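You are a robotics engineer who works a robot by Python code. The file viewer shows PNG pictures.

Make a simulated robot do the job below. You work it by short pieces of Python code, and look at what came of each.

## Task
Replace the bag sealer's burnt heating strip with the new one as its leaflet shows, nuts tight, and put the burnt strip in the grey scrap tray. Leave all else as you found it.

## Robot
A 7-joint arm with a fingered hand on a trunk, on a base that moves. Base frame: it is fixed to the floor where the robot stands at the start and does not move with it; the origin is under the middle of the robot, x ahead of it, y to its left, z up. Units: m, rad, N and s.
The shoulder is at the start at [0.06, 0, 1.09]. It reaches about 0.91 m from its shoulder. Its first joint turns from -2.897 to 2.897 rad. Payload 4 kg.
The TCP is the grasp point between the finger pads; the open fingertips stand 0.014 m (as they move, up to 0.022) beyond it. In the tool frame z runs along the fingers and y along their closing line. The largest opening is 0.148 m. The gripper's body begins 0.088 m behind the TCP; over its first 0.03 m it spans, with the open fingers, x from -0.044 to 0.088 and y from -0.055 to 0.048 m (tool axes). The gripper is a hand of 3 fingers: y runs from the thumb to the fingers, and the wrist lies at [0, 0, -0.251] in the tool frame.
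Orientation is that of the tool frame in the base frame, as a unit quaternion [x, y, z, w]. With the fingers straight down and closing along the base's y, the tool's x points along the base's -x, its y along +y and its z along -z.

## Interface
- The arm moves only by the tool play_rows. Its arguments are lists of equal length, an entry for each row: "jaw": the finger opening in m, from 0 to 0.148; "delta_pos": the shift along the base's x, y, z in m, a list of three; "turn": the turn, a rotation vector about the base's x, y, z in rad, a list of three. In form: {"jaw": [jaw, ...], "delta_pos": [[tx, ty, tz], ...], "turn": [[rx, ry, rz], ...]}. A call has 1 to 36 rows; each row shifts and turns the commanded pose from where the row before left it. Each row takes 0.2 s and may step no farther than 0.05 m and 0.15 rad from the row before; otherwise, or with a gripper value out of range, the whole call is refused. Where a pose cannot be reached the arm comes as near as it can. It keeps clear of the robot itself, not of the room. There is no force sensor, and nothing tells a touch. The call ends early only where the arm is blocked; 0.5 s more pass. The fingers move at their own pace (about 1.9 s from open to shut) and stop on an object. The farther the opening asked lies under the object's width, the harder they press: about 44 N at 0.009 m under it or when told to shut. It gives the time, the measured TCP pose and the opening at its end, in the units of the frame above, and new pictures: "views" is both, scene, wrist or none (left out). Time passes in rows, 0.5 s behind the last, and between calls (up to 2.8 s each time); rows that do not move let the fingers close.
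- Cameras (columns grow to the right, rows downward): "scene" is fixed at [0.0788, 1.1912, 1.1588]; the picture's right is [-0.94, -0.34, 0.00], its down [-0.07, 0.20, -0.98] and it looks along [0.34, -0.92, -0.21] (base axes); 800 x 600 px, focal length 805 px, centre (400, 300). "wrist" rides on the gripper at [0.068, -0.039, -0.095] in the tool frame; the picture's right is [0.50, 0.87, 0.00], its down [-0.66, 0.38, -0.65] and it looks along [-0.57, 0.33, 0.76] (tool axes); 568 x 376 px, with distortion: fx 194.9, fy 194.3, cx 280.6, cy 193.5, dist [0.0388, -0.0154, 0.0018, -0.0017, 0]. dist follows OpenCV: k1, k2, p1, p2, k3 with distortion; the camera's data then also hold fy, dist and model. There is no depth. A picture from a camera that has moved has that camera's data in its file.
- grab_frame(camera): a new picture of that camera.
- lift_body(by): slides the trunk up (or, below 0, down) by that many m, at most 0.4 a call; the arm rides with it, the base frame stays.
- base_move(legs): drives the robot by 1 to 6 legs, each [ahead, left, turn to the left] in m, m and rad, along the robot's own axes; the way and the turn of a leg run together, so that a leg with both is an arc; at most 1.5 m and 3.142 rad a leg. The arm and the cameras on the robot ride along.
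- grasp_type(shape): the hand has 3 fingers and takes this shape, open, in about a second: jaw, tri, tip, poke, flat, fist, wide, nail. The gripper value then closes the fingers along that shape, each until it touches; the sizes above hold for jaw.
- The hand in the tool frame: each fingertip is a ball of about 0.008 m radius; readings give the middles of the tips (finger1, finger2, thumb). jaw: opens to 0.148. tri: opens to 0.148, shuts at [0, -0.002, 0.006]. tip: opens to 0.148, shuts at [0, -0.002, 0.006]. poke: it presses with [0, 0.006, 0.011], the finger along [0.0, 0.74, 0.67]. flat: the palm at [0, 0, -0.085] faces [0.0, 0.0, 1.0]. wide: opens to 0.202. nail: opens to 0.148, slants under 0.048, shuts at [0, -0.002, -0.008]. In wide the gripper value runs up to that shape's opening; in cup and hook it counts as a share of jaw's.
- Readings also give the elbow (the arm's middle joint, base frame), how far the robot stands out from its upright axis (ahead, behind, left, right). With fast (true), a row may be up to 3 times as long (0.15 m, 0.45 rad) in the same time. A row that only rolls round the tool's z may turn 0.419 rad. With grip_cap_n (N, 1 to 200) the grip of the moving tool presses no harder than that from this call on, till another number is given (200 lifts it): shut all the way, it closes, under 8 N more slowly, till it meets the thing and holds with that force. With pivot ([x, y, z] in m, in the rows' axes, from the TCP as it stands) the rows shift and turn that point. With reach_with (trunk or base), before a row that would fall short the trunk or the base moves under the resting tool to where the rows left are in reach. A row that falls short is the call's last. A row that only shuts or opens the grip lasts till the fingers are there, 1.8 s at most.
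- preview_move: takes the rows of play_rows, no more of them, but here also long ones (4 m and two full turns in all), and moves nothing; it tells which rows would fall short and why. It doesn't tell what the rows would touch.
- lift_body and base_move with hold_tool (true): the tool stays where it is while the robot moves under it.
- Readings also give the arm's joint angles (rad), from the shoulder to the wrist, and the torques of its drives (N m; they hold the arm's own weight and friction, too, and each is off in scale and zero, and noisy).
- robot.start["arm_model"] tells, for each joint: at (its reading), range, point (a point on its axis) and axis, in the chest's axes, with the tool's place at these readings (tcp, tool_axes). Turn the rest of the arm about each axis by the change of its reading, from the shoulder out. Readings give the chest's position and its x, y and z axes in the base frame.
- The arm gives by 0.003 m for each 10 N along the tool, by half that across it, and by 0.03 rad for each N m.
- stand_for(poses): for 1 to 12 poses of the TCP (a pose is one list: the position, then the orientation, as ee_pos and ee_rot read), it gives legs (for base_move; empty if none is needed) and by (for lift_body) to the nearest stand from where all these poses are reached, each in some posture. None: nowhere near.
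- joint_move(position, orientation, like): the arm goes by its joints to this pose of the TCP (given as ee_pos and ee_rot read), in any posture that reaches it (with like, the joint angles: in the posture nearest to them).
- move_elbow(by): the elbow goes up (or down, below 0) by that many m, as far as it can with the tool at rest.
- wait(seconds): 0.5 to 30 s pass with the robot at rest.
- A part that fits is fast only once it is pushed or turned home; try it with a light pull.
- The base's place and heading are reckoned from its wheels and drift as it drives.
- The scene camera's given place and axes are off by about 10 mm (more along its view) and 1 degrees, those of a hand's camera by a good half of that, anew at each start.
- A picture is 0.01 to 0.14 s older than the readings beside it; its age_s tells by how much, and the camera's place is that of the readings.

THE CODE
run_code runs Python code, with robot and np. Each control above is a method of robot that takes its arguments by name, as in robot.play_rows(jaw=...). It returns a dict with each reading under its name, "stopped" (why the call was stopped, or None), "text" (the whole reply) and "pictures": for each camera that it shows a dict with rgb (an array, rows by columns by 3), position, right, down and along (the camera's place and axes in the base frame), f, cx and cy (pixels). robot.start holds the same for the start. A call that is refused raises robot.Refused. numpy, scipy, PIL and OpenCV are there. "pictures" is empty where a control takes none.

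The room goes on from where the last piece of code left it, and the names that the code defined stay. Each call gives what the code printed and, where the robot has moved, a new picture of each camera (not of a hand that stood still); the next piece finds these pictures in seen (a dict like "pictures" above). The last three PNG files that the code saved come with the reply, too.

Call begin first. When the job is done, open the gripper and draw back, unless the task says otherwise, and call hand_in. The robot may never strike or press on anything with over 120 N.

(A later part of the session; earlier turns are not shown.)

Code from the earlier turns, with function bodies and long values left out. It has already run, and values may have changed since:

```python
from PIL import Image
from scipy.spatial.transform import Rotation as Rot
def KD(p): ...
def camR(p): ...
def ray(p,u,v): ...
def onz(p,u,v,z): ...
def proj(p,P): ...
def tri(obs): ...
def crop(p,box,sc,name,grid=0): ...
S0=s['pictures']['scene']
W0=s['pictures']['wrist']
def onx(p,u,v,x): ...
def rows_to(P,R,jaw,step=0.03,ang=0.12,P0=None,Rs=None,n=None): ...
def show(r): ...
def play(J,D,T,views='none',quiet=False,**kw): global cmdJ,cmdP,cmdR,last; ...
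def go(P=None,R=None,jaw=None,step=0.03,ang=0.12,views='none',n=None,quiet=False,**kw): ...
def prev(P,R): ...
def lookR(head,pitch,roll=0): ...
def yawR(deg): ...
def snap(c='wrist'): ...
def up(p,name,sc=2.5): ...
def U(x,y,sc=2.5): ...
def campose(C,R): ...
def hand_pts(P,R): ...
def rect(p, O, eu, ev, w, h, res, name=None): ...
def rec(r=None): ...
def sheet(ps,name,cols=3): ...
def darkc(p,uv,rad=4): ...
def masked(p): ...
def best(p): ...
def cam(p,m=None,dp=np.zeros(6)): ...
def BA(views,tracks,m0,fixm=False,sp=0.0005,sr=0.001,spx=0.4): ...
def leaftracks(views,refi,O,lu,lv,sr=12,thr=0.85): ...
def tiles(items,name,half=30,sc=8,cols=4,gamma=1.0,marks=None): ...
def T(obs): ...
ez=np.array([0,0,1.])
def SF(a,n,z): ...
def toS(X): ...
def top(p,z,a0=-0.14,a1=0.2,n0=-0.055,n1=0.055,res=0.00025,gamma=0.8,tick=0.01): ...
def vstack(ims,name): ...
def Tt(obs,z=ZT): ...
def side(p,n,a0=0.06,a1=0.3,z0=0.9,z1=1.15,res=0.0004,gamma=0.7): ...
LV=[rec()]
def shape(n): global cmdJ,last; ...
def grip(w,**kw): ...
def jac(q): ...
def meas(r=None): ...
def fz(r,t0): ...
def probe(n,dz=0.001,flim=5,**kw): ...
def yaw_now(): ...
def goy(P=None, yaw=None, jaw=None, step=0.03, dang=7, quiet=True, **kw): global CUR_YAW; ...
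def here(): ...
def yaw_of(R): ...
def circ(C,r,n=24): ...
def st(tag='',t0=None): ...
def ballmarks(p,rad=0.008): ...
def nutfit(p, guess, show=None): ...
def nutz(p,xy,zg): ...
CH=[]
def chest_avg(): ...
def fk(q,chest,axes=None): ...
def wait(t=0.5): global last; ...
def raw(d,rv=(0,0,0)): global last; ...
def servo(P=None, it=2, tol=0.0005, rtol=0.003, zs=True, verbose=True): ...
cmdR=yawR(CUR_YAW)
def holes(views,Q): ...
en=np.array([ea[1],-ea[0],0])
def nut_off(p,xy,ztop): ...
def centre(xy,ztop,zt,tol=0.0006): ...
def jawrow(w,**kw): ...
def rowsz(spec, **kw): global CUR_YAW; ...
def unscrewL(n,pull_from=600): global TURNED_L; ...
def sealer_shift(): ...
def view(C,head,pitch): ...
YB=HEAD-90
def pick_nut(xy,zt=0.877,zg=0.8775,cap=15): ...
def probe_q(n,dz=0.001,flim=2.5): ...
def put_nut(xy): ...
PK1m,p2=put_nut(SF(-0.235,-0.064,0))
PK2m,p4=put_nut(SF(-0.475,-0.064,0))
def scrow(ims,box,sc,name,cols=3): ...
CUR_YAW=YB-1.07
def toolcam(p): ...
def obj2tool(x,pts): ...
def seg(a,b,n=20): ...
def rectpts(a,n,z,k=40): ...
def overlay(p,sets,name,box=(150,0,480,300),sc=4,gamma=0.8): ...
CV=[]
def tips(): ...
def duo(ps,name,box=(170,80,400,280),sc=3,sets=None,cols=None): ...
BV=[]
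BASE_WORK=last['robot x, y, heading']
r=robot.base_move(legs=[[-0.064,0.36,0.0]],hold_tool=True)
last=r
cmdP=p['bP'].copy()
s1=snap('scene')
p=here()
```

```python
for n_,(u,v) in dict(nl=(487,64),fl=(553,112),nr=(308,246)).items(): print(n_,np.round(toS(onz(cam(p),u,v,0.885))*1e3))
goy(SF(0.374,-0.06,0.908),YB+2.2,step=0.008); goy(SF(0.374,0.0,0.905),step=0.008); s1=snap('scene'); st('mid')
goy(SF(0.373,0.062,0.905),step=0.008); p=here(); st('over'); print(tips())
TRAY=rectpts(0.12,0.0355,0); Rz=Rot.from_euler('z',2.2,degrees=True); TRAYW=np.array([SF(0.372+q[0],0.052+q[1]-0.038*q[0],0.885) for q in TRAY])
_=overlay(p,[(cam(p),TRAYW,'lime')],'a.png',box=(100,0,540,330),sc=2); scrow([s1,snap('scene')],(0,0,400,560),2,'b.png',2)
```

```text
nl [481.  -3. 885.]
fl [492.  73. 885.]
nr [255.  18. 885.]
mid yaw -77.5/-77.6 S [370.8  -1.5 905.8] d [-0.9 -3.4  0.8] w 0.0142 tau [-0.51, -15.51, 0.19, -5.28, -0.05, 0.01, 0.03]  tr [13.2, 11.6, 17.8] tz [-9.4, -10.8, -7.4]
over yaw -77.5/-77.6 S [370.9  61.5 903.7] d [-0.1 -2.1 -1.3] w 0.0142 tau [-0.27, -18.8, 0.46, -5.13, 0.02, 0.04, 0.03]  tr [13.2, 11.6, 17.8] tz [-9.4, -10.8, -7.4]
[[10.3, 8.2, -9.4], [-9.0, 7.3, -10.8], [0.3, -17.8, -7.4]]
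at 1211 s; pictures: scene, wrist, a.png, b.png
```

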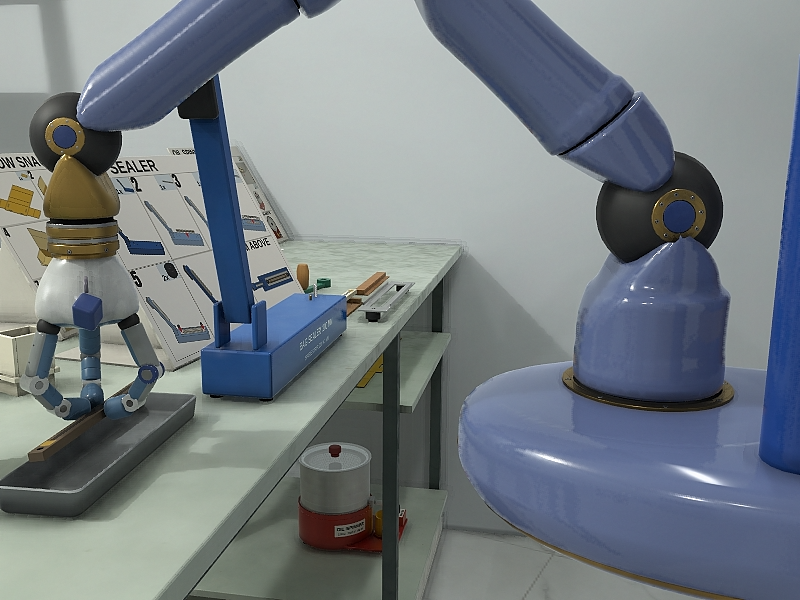

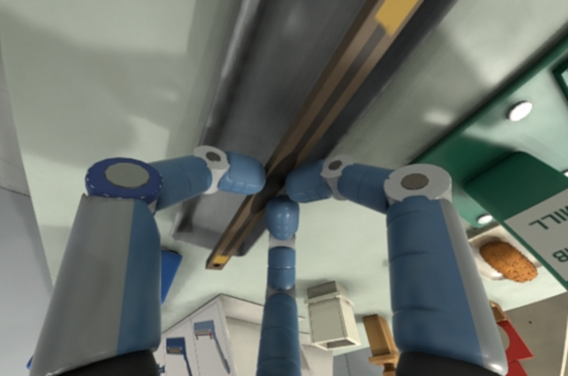

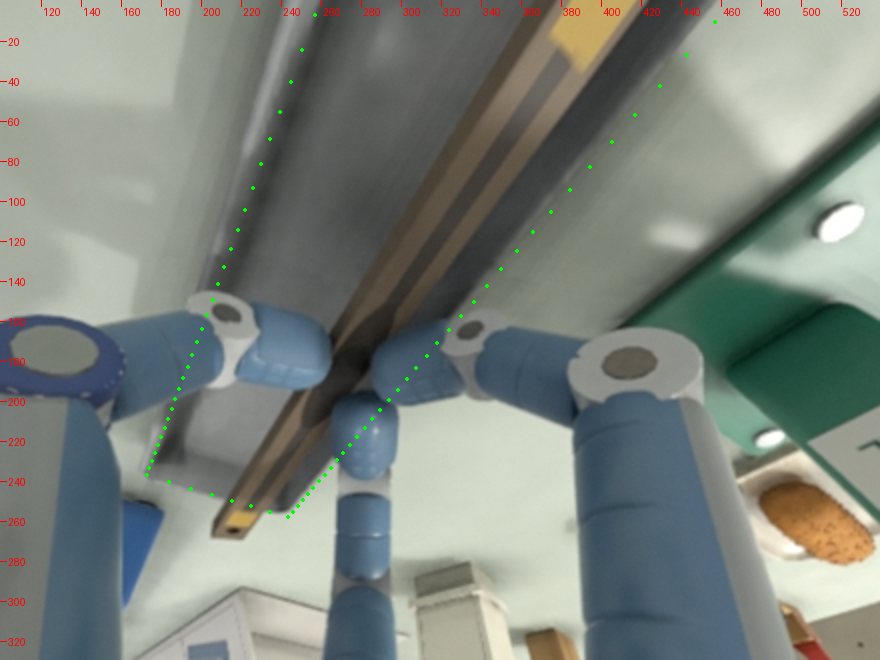

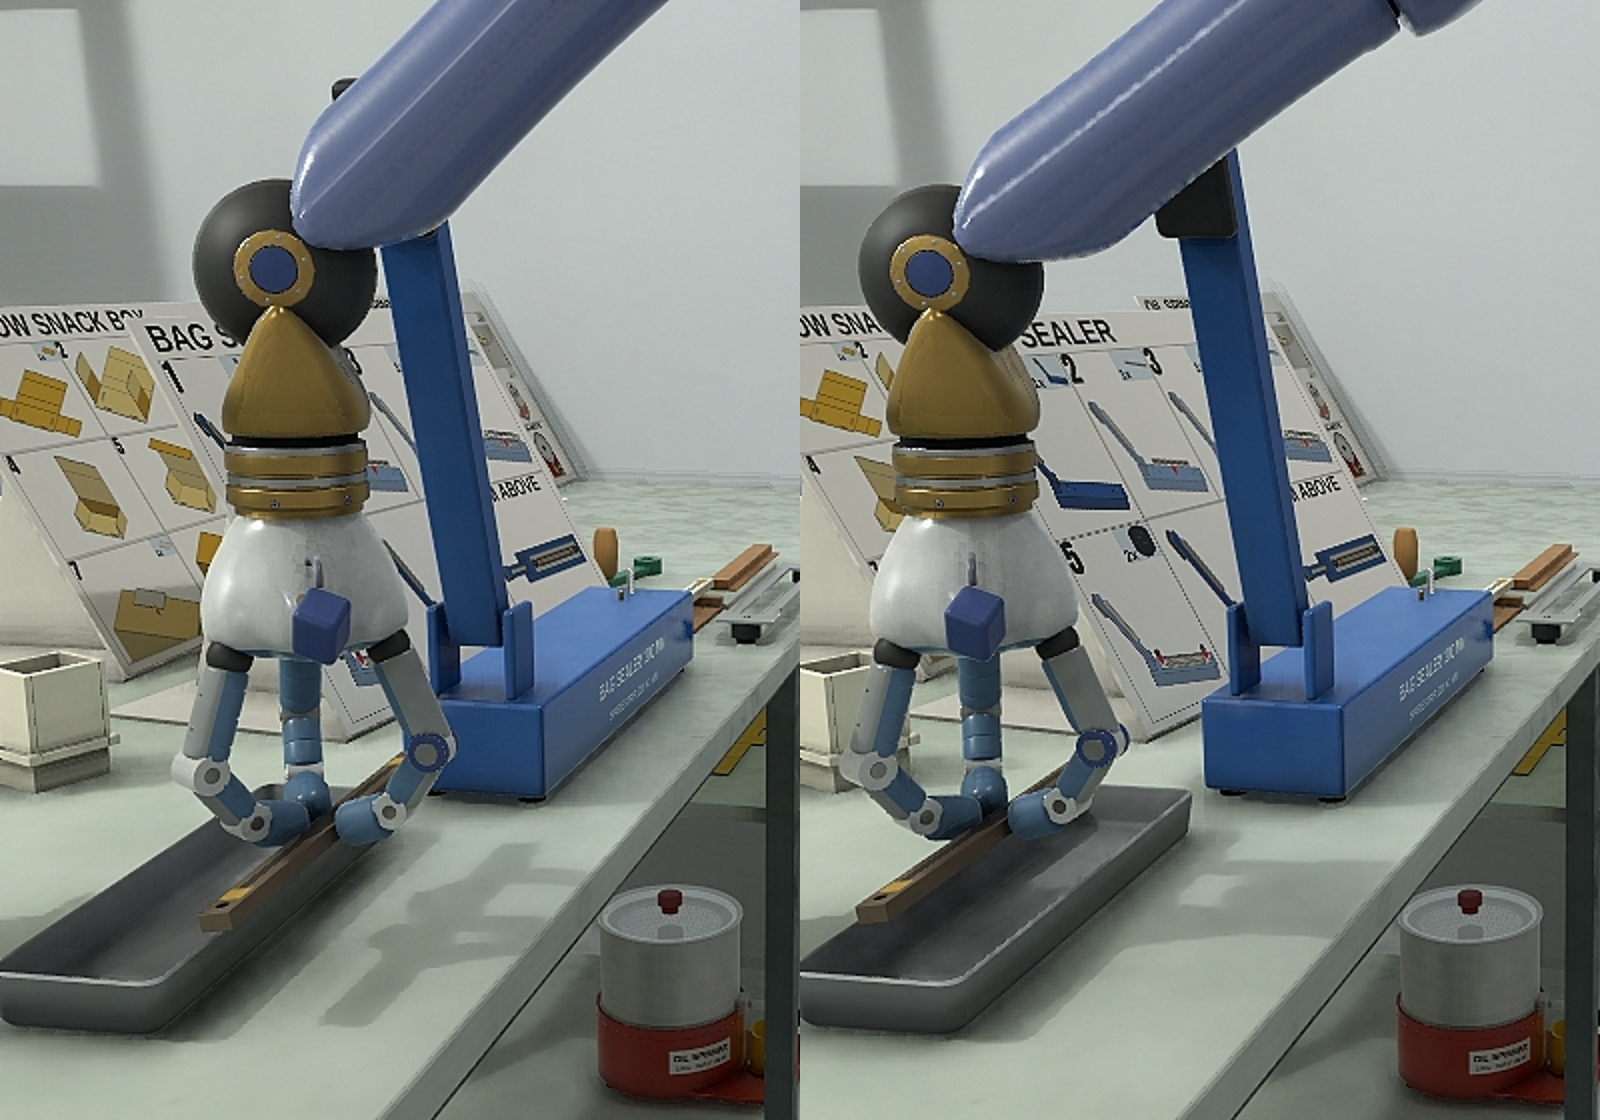

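```python
goy(SF(0.372,0.056,0.90),YB+2.8,step=0.004)
Rp=Rot.from_rotvec(-en*np.radians(8))*yawR(CUR_YAW)
go(SF(0.372,0.056,0.895),Rp,step=0.002,ang=0.03,quiet=True)
probe(16,flim=2.0); s1=snap('scene'); p=here()
scrow([s1],(0,330,220,530),4,'b.png',1)
```

```text
cmdz 894.0 z 893.6 d -0.4 Fz -0.0 [-0.1, -18.41, 0.08, -5.44, -0.07, 0.18, -0.02] tipz [-9.4, -10.8, -7.4]
cmdz 893.0 z 892.5 d -0.5 Fz 0.5 [-0.29, -18.4, -0.06, -5.26, -0.1, 0.1, 0.01] tipz [-9.4, -10.8, -7.4]
cmdz 892.0 z 892.3 d 0.3 Fz 0.1 [-0.32, -18.15, 0.03, -5.46, -0.07, 0.14, 0.04] tipz [-9.4, -10.8, -7.4]
cmdz 891.0 z 890.0 d -1.0 Fz 1.2 [-0.14, -18.82, 0.05, -4.91, -0.09, 0.09, -0.02] tipz [-9.4, -10.8, -7.4]
cmdz 890.0 z 889.8 d -0.2 Fz 0.5 [-0.22, -18.3, 0.1, -5.29, -0.07, 0.08, 0.03] tipz [-9.4, -10.8, -7.4]
cmdz 889.0 z 888.0 d -1.0 Fz 0.5 [-0.36, -18.55, -0.04, -5.2, -0.1, 0.11, 0.03] tipz [-9.4, -10.8, -7.4]
cmdz 888.0 z 887.9 d -0.1 Fz 0.2 [-0.3, -18.5, -0.03, -5.33, -0.11, 0.08, 0.03] tipz [-9.4, -10.8, -7.4]
cmdz 887.0 z 885.8 d -1.2 Fz 0.5 [-0.63, -19.39, 0.01, -5.03, -0.17, 0.08, 0.05] tipz [-9.4, -10.8, -7.4]
cmdz 886.0 z 885.9 d -0.1 Fz 0.3 [-0.43, -18.47, 0.01, -5.31, -0.1, 0.1, 0.04] tipz [-9.4, -10.8, -7.4]
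cmdz 885.0 z 884.9 d -0.1 Fz 0.0 [-0.34, -18.46, 0.0, -5.43, -0.09, 0.09, 0.03] tipz [-9.4, -10.8, -7.4]
cmdz 884.0 z 883.4 d -0.6 Fz 0.8 [-0.11, -18.8, 0.02, -5.07, -0.07, 0.1, -0.01] tipz [-9.4, -10.8, -7.4]
cmdz 883.0 z 882.7 d -0.3 Fz 0.3 [-0.46, -18.54, 0.02, -5.27, -0.12, 0.16, 0.04] tipz [-9.4, -10.8, -7.4]
cmdz 882.0 z 880.9 d -1.1 Fz 0.8 [-0.52, -18.68, -0.01, -5.1, -0.09, 0.07, 0.01] tipz [-9.4, -10.8, -7.4]
cmdz 881.0 z 881.2 d 0.2 Fz 0.7 [-0.31, -19.02, -0.07, -5.04, -0.08, 0.14, 0.03] tipz [-9.4, -10.8, -7.4]
cmdz 880.0 z 879.7 d -0.3 Fz 0.8 [0.11, -18.85, -0.12, -5.02, -0.1, 0.09, -0.02] tipz [-9.4, -10.8, -7.4]
cmdz 879.0 z 878.4 d -0.6 Fz 0.4 [-0.26, -18.46, 0.06, -5.29, -0.07, 0.14, 0.02] tipz [-9.4, -10.8, -7.4]
at 1222 s; pictures: scene, wrist, b.png
```

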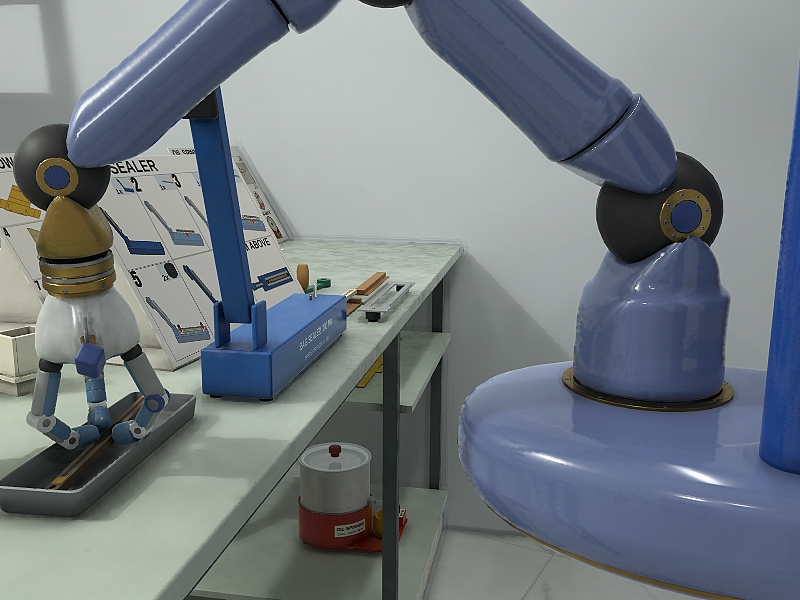

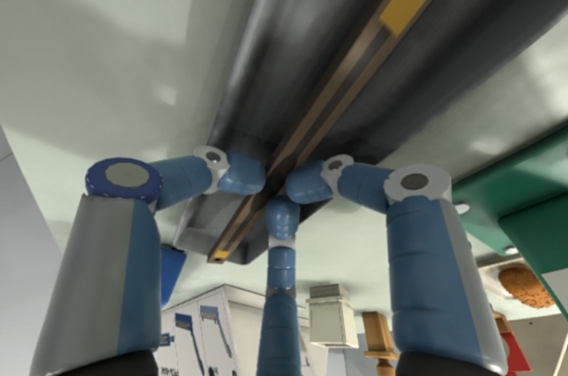

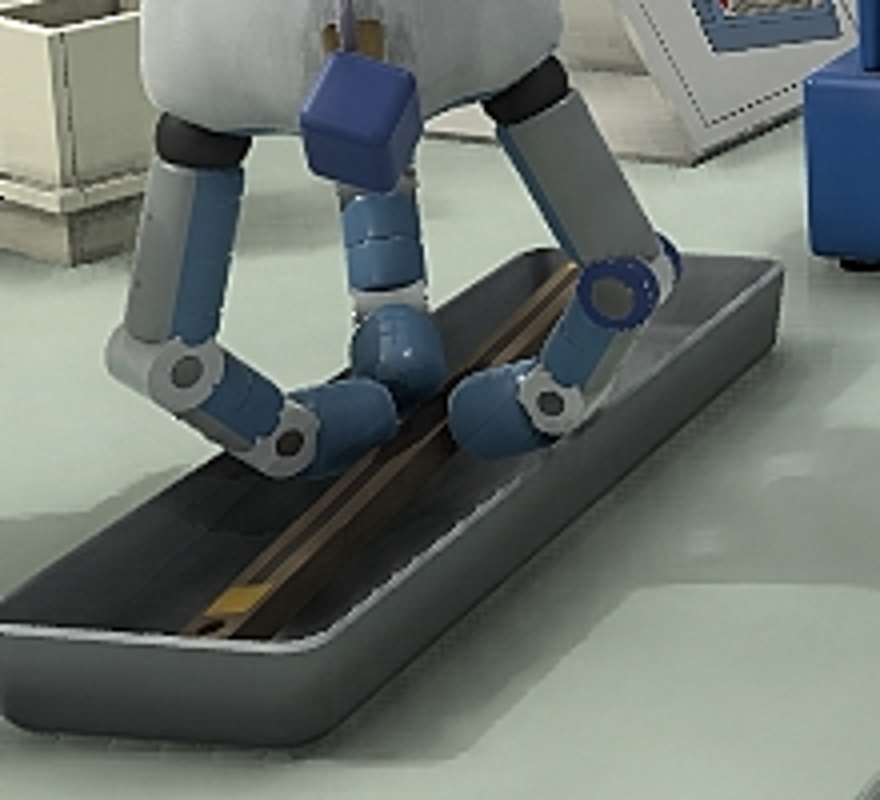

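```python
go(cmdP+ez*0.003,cmdR,step=0.002,quiet=True); grip(0.027)
go(cmdP+ez*0.028,yawR(CUR_YAW),step=0.005,ang=0.03,quiet=True); p=here(); s1=snap('scene')
goy(SF(0.38,-0.10,0.91),step=0.012); goy(SF(0.37,-0.11,0.97),step=0.015); p2=here(); s2=snap('scene')
scrow([s1,s2],(0,330,220,530),3,'b.png',2); sheet([p,p2],'a.png',2)
```

```text
grip 0.027 -> 0.0272 [[0.0191, 0.0104, -0.0076], [-0.0193, 0.0094, -0.0078], [-0.0005, -0.0224, -0.0082]]
at 1231 s; pictures: scene, wrist, b.png, a.png
```

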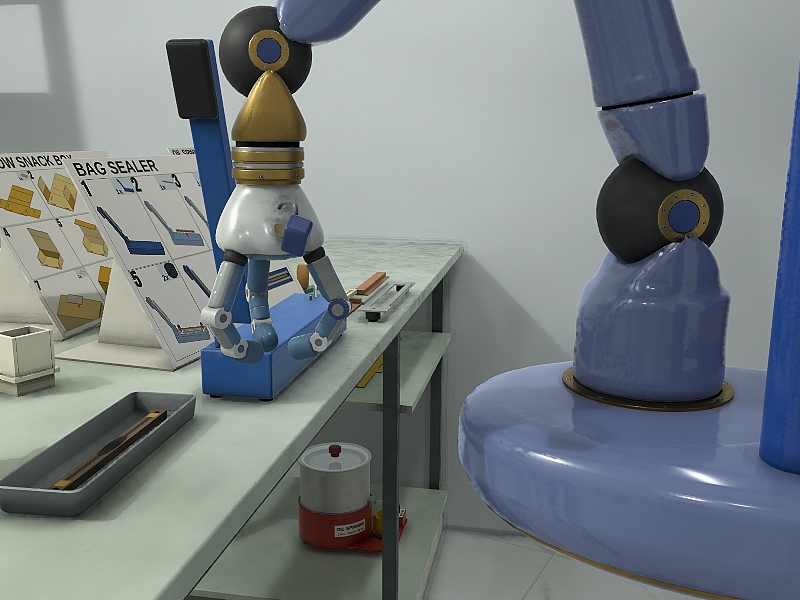

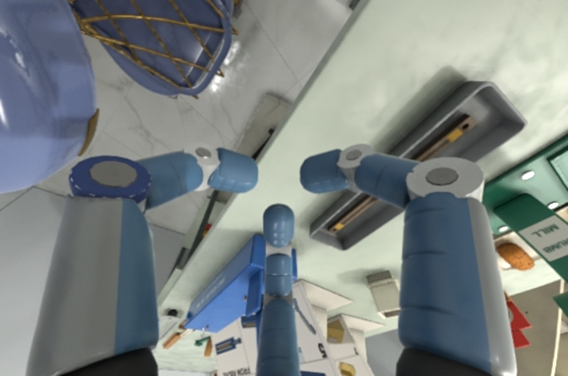

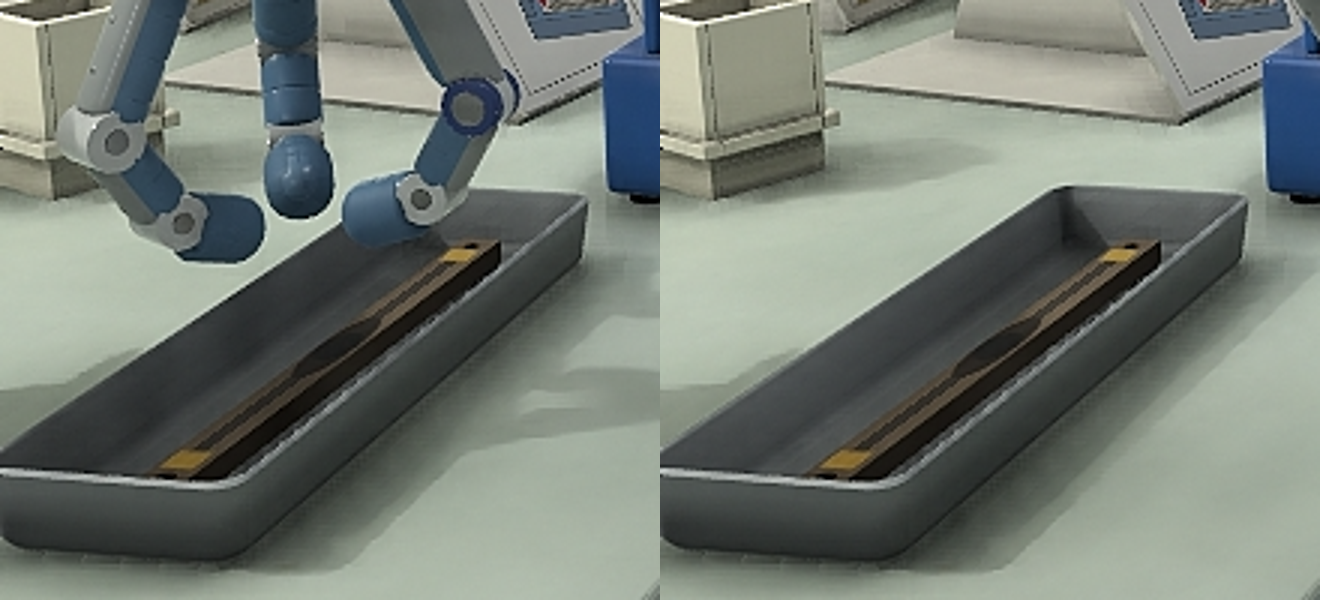

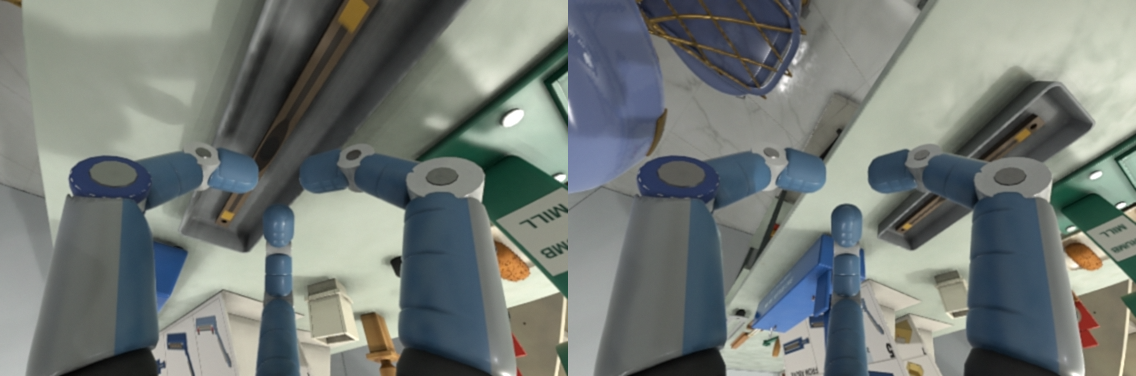

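```python
goy(SF(0.0,-0.12,1.0),YB,step=0.02)
r=robot.base_move(legs=[[0.066,-0.375,0.0]],hold_tool=True); last=r; print(r['stopped'],r['robot x, y, heading'])
CH.clear(); wait(1); CHEAD=float(np.arctan2(last['chest axes'][0][1],last['chest axes'][0][0])); p=here(); print(CHEAD,np.round((p['bP']-cmdP)*1e3,1)); cmdP=p['bP'].copy()
goy(SF(-0.02,-0.02,1.0)); shape('jaw'); grip(0.13)
PV=[]
for P,y in [(SF(0.0,0.0,0.965),-60),(SF(0.0,0.0,0.965),-90),(SF(-0.08,0.0,0.96),-21),(SF(-0.05,0,0.96),35),(SF(0.04,-0.005,0.96),-5),(SF(0.045,-0.0,0.96),35),(SF(0.0,0.0,0.96),-21),(SF(-0.1,0.0,0.96),-100)]:
    goy(P,y); PV.append(servo(it=1,verbose=False))
vstack([top(p,0.922,a0=-0.14,a1=0.14,n0=-0.018,n1=0.018,res=0.00018,gamma=0.8) for p in PV],'a.png')
```

```text
None [0.1227, 0.0325, 0.005]
0.007899835659820506 [-3.   8.8 -0.7]
jaw 0.1466 [[0.0701, 0.0412, 0.0063], [-0.0703, 0.0406, 0.0066], [-0.0006, -0.0824, 0.0072]]
grip 0.13 -> 0.1286 [[0.0634, 0.0368, 0.0052], [-0.0626, 0.0358, 0.0057], [0.0001, -0.074, 0.0059]]
at 1276 s; pictures: scene, wrist, a.png
```

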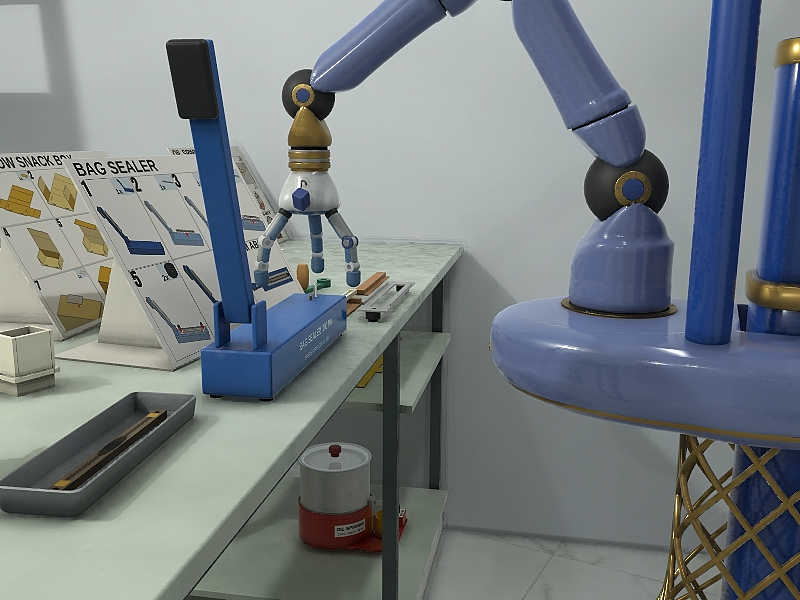

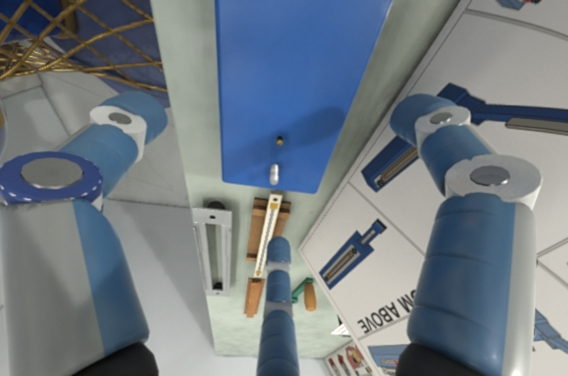

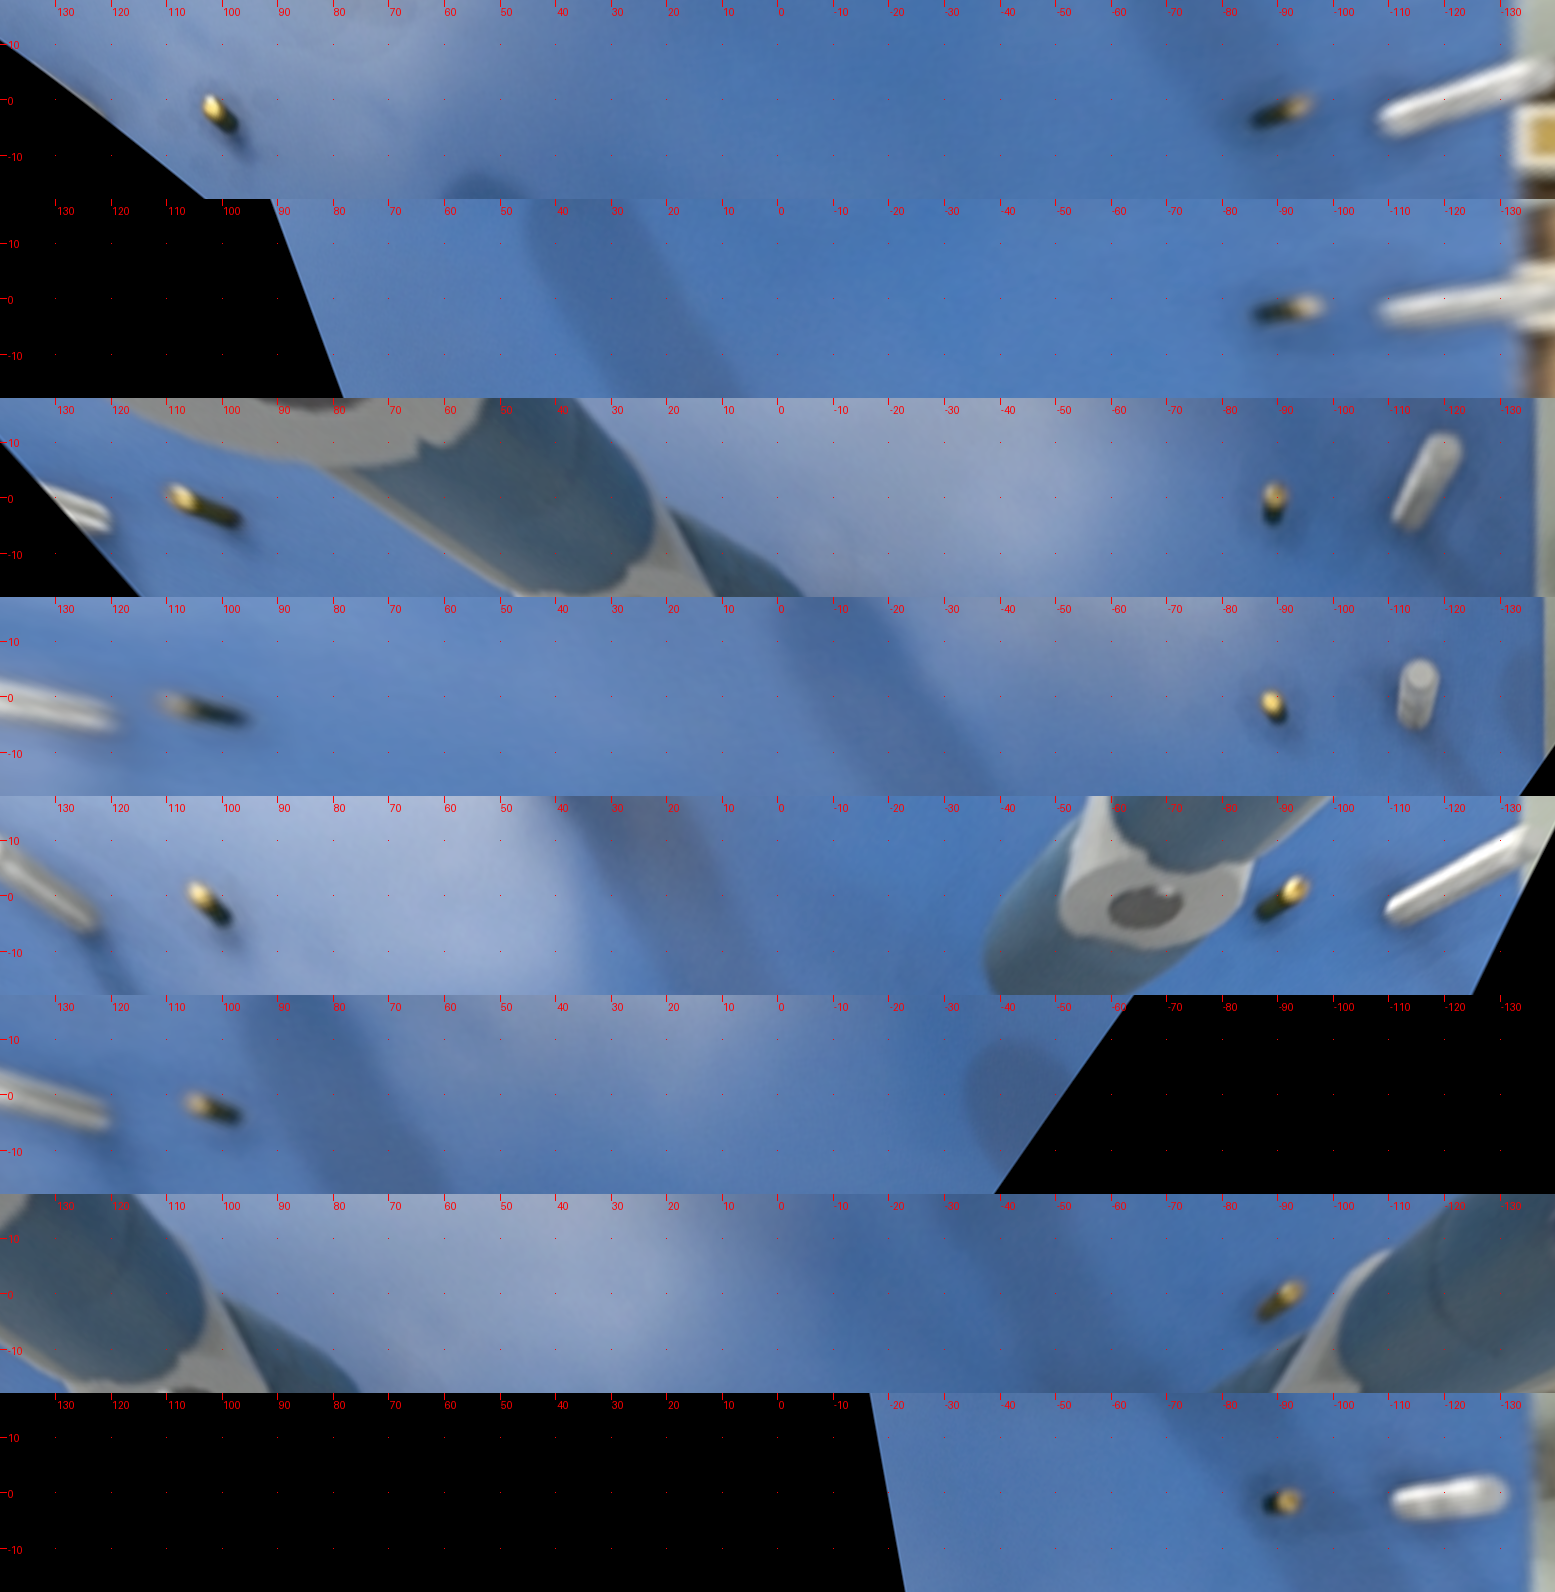

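```python
def goldc(p,uv,rad=8):
    u0,v0=int(round(uv[0])),int(round(uv[1]))
    if not(2<u0<565 and 2<v0<373): return None
    im=np.pad(p['rgb'].astype(float),((rad,rad),(rad,rad),(0,0)),'edge')[v0:v0+2*rad+1,u0:u0+2*rad+1]
    y=im[...,0]-im[...,2]; bg=np.median(y); y=y-bg
    r=im[...,0]-np.median(im[...,0])
    if y.max()<50: return None
    w=np.clip(y-0.55*y.max(),0,None)*(r>-10); yy,xx=np.mgrid[-rad:rad+1,-rad:rad+1]
    if w.sum()==0: return None
    return (u0+(w*xx).sum()/w.sum(),v0+(w*yy).sum()/w.sum())
Z=0.922
gl={0:(101.8,-1.3),2:(107.5,0.2),3:(108.5,-1.4),4:(104.2,0.3),5:(104.5,-1.6)}
gr={0:(-94,-0.9),1:(-95.2,-1.4),2:(-89.6,0.3),3:(-89,-1.2),4:(-93.2,1.2),6:(-92.7,0.2),7:(-92,-1.5)}
out=[]
for g in (gl,gr):
    print('hand',Tt([(PV[k],*v) for k,v in g.items()],Z))
    o=[]
    for k,v in g.items():
        c=goldc(PV[k],proj(cam(PV[k]),SF(v[0]/1e3,v[1]/1e3,Z))[0])
        if c: o.append((PV[k],*c))
    Xp,e=T(o); print('auto',np.round(toS(Xp)*1e3,1),e); out.append(Xp)
print('stud R top',Tt([(PV[2],-119.8,8.6),(PV[3],-115.7,3.8),(PV[7],-128.3,0.0)],Z))
```

```text
hand (array([100.1,  -3. , 927.1]), [0.0005, 0.0003, 0.0001, 0.0007, 0.0003])
auto [ 96.9  -5.5 931.9] [0.0007, 0.0025, 0.003, 0.0009, 0.0019]
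hand (array([-89.4,  -2.2, 926.5]), [0.0005, 0.0002, 0.0003, 0.0005, 0.0008, 0.0001, 0.0004])
auto [-89.3  -2.1 925.7] [0.0007, 0.0002, 0.0002, 0.0002, 0.0007, 0.0004, 0.0005]
stud R top (array([-114.6,   -1.9,  939. ]), [0.0004, 0.0004, 0.0004])
at 1276 s; pictures: none, as the robot has not moved
```

```python
sPK1,sPK2=toS(PK1m),toS(PK2m)
PL=SF(0.1001,-0.003,0.927); PR=SF(-0.0894,-0.00215,0.927)
ea=PL-PR; ea[2]=0; ea/=np.linalg.norm(ea); en=np.array([ea[1],-ea[0],0]); HEAD=np.degrees(np.arctan2(en[1],en[0])); C0=(PL+PR)/2; C0[2]=0; YB=HEAD-90; print(HEAD)
PL=SF(0.095,0,0.927);PR=SF(-0.095,0,0.927); NL=SF(0.12,0,0.9423); NR=SF(-0.12,0,0.943); PK1m=SF(*sPK1); PK2m=SF(*sPK2)
goy(SF(-0.2,0.0,0.98),-60)
NV=[]
for P,y in [(SF(-0.29,0.005,0.935),-21),(SF(-0.29,0.005,0.94),-60),(SF(-0.31,0.0,0.94),15)]:
    goy(P,y); NV.append(servo(it=1,verbose=False))
oa=holes(NV,SF(-0.194,0.012,0.881)); ob=holes(NV,SF(-0.384,0.012,0.881))
HA,e1=T(oa);HB,e2=T(ob); print(len(oa),len(ob),np.round(toS(HA)*1e3,1),e1,np.round(toS(HB)*1e3,1),e2)
vstack([top(p,0.881,a0=-0.41,a1=-0.17,n0=-0.05,n1=0.05,res=0.0002,gamma=0.9) for p in NV],'a.png')
```

```text
10.59331643046411
3 3 [-191.3   11.   882.6] [0.0004, 0.0005, 0.0002] [-380.6    8.8  882.5] [0.0004, 0.0003, 0.0002]
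at 1288 s; pictures: scene, wrist, a.png
```

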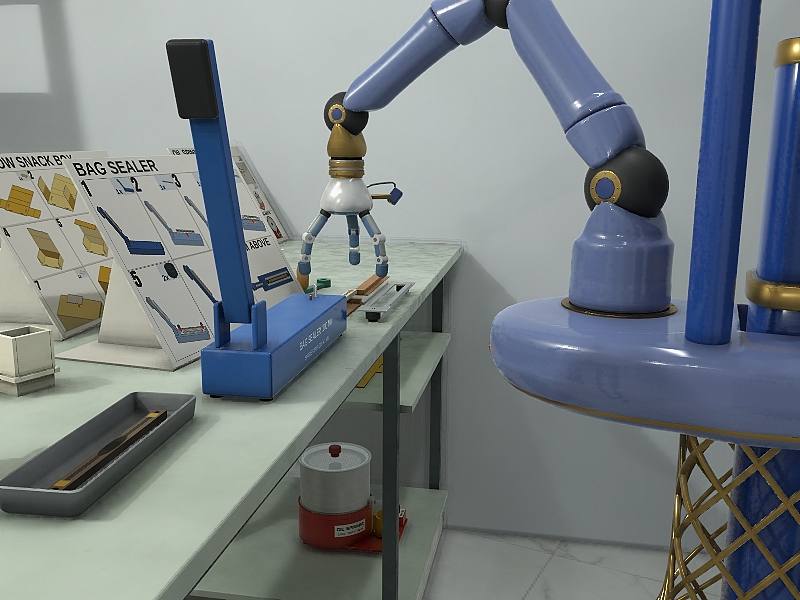

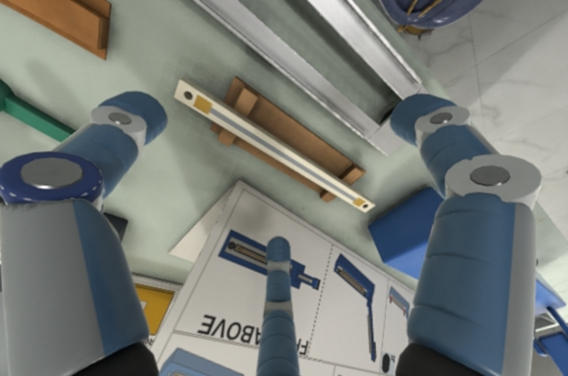

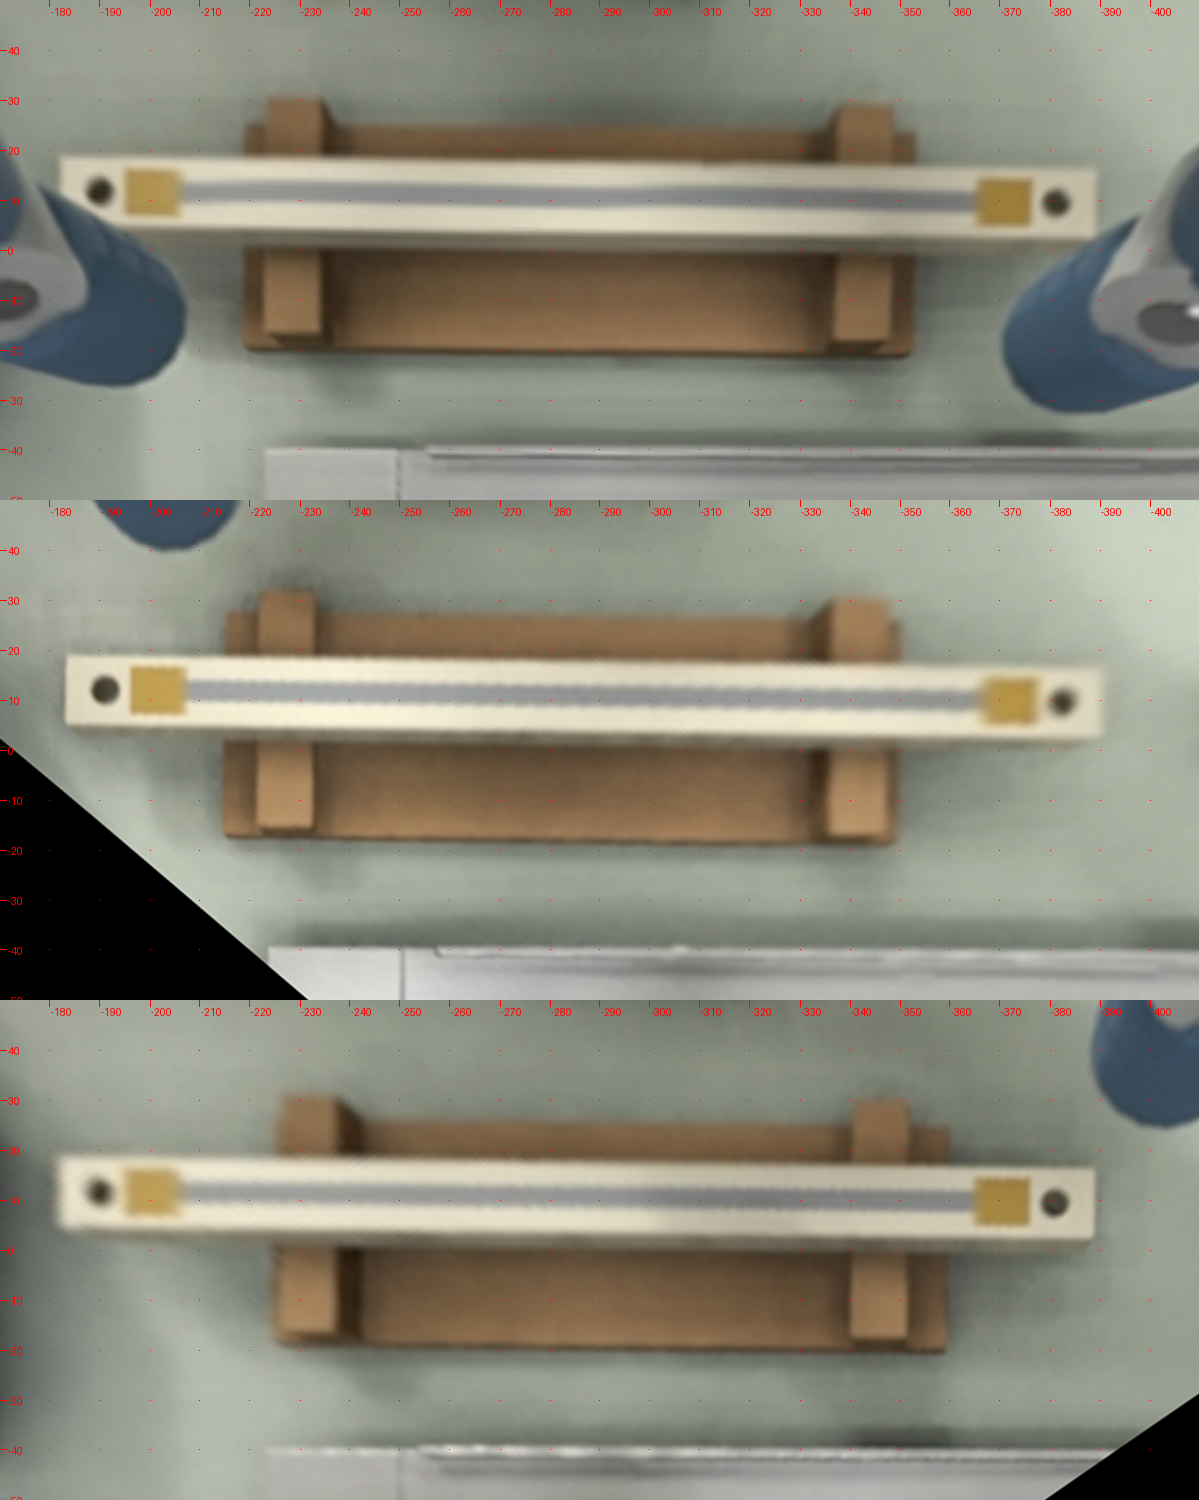

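```python
SC=(HA+HB)/2; sS=toS(SC); dd=toS(HA)-toS(HB); ysl=-np.degrees(np.arctan2(dd[1],dd[0])); print(sS,ysl)
goy(SF(sS[0],sS[1]+0.0045,0.96),YB+ysl,jaw=0.032); wait(1)
goy(SF(sS[0]+0.002,sS[1]+0.0045,0.905),step=0.01); p=servo(it=1)
p=servo(SF(sS[0]+0.002,sS[1]+0.0045,0.8865),it=1); t0=np.array(last['joint torques']); st('ready'); print(tips())
grip(0.0145,grip_cap_n=10); st('grip',t0); print(tips()); pb=here()
goy(cmdP+ez*0.008,step=0.002); st('lift',t0); print(tips()); pc=here(); s2=snap('scene')
duo([p,pb,pc],'a.png',box=(170,0,440,290),sc=2); scrow([s2],(300,250,400,330),8,'b.png',1)
```

```text
[-0.286   0.0099  0.8825] -0.6909678667445805
servo res mm [1.  0.5 0.2] rot [ 0.0016 -0.0048 -0.0037]
servo res mm [ 0.1 -0.7  0.1] rot [-0.0024  0.0031 -0.0022]
ready yaw -80.1/-80.2 S [-284.9   14.6  886.2] d [ 0.3 -0.9 -0.3] w 0.0333 tau [-0.31, -17.13, 0.13, -4.71, 0.0, 0.1, 0.02]  tr [23.1, 24.9, 24.0] tz [6.0, 5.4, 5.1]
[[19.3, 12.7, 6.0], [-21.6, 12.4, 5.4], [-0.6, -24.0, 5.1]]
grip 0.0145 -> 0.0191 [[0.0073, 0.007, 0.0012], [-0.007, 0.0065, 0.0022], [0.0004, -0.0181, 0.006]]
grip yaw -80.1/-80.2 S [-284.9   14.6  886.2] d [ 0.3 -0.9 -0.3] w 0.0191 tau [-0.19, -17.1, -0.07, -4.93, 0.02, 0.1, 0.04] Fz -0.6 tr [10.1, 9.6, 18.1] tz [1.2, 2.2, 6.0]
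[[7.3, 7.0, 1.2], [-7.0, 6.5, 2.2], [0.4, -18.1, 6.0]]
lift yaw -80.1/-80.2 S [-282.9   14.3  893.7] d [-0.3  1.  -0.8] w 0.0191 tau [-0.36, -16.77, 0.09, -5.22, 0.0, 0.11, 0.02] Fz -1.2 tr [10.1, 9.6, 18.1] tz [1.2, 2.2, 6.0]
[[7.3, 7.0, 1.2], [-7.0, 6.5, 2.2], [0.4, -18.1, 6.0]]
at 1301 s; pictures: scene, wrist, a.png, b.png
```

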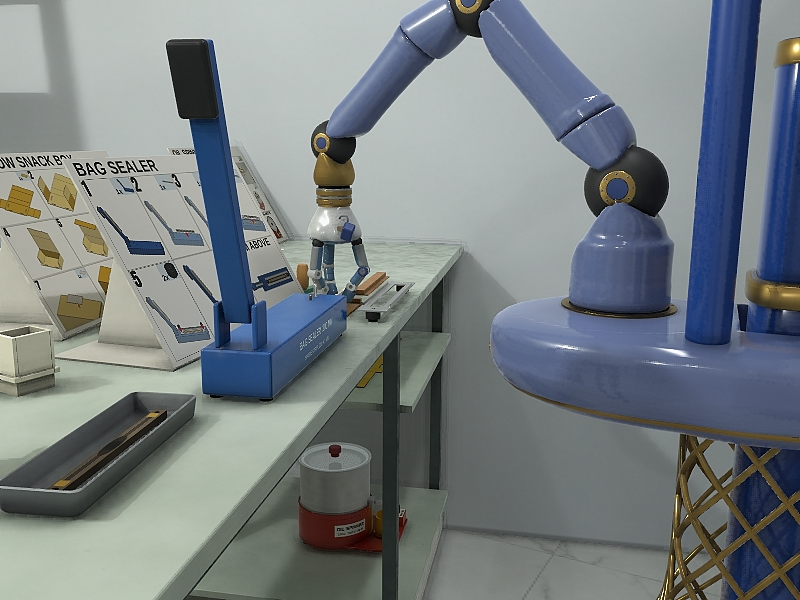

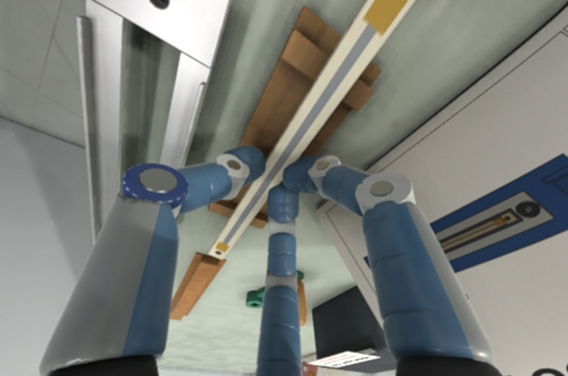

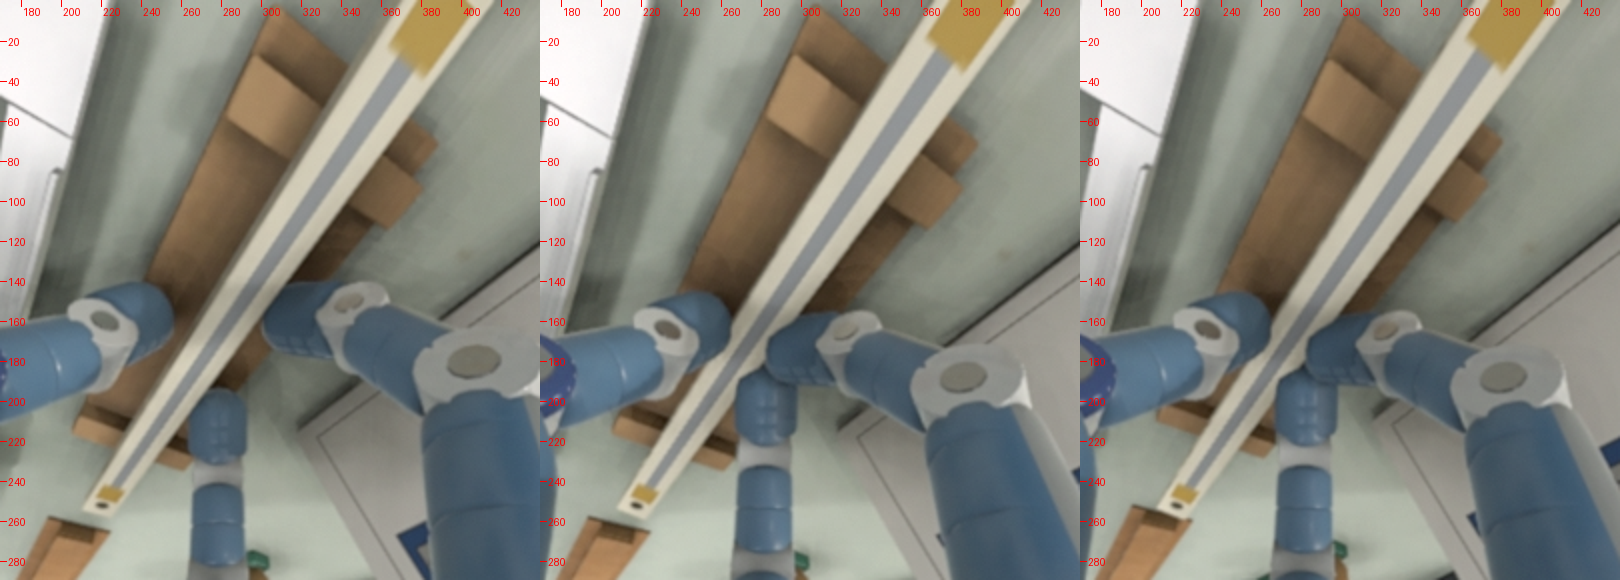

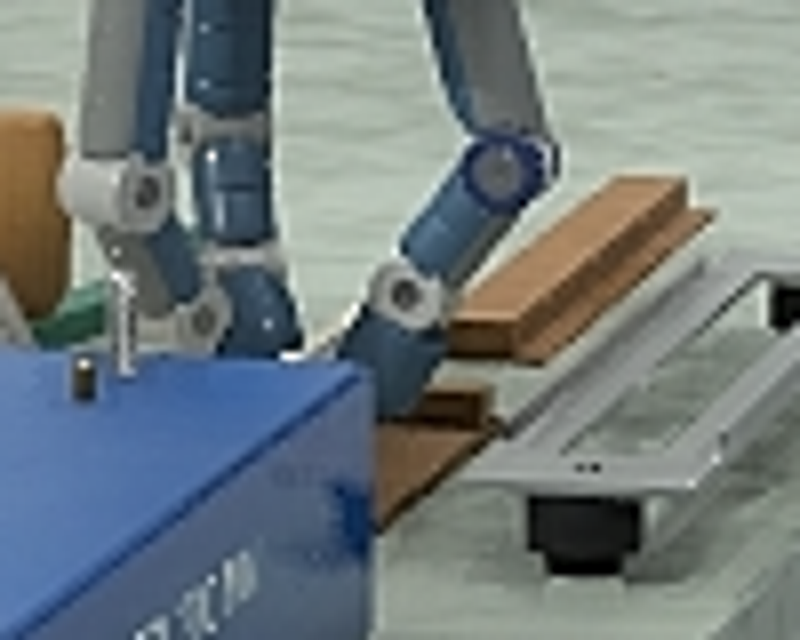

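```python
print(last.keys()); print(last['text'])
pc=here(); Image.fromarray(pc['rgb']).resize((1420,940),Image.LANCZOS).save('w.png')
Image.fromarray(snap('scene')['rgb']).save('s.png')
```

```text
dict_keys(['stopped', 'text', 'clock', 'ee_pos', 'ee_rot', 'grip_width', 'shape', 'fingertips', 'joint angles', 'joint torques', 'elbow', 'trunk travel left (down, up)', 'robot x, y, heading', 'stands out', 'chest position', 'chest axes', 'pictures'])
clock: 1301.0
ee_pos: [0.6562, -0.0231, 0.8944]
ee_rot: [0.644, 0.765, -0.002, 0.0]
grip_width: 0.0191
shape: jaw
fingertips: [[0.0073, 0.007, 0.0012], [-0.007, 0.0065, 0.0022], [0.0004, -0.0181, 0.006]]
joint angles: [0.108, 0.606, -0.019, 1.744, 0.012, 0.794, -0.295]
joint torques: [-0.2, -16.8, 0.0, -4.85, 0.01, 0.06, 0.01]
elbow: [0.4028, 0.0074, 1.3446]
trunk travel left (down, up): [-0.526, 0.064]
robot x, y, heading: [0.1226, 0.0325, 0.003]
stands out: [0.583, 0.322, 0.341, 0.292]
chest position: [0.1233, 0.0322, 1.0895]
chest axes: [[1.0, 0.0079, -0.0001], [-0.0079, 1.0, 0.0], [0.0001, 0.0, 1.0]]
at 1302 s; pictures: scene, wrist, w.png, s.png
```

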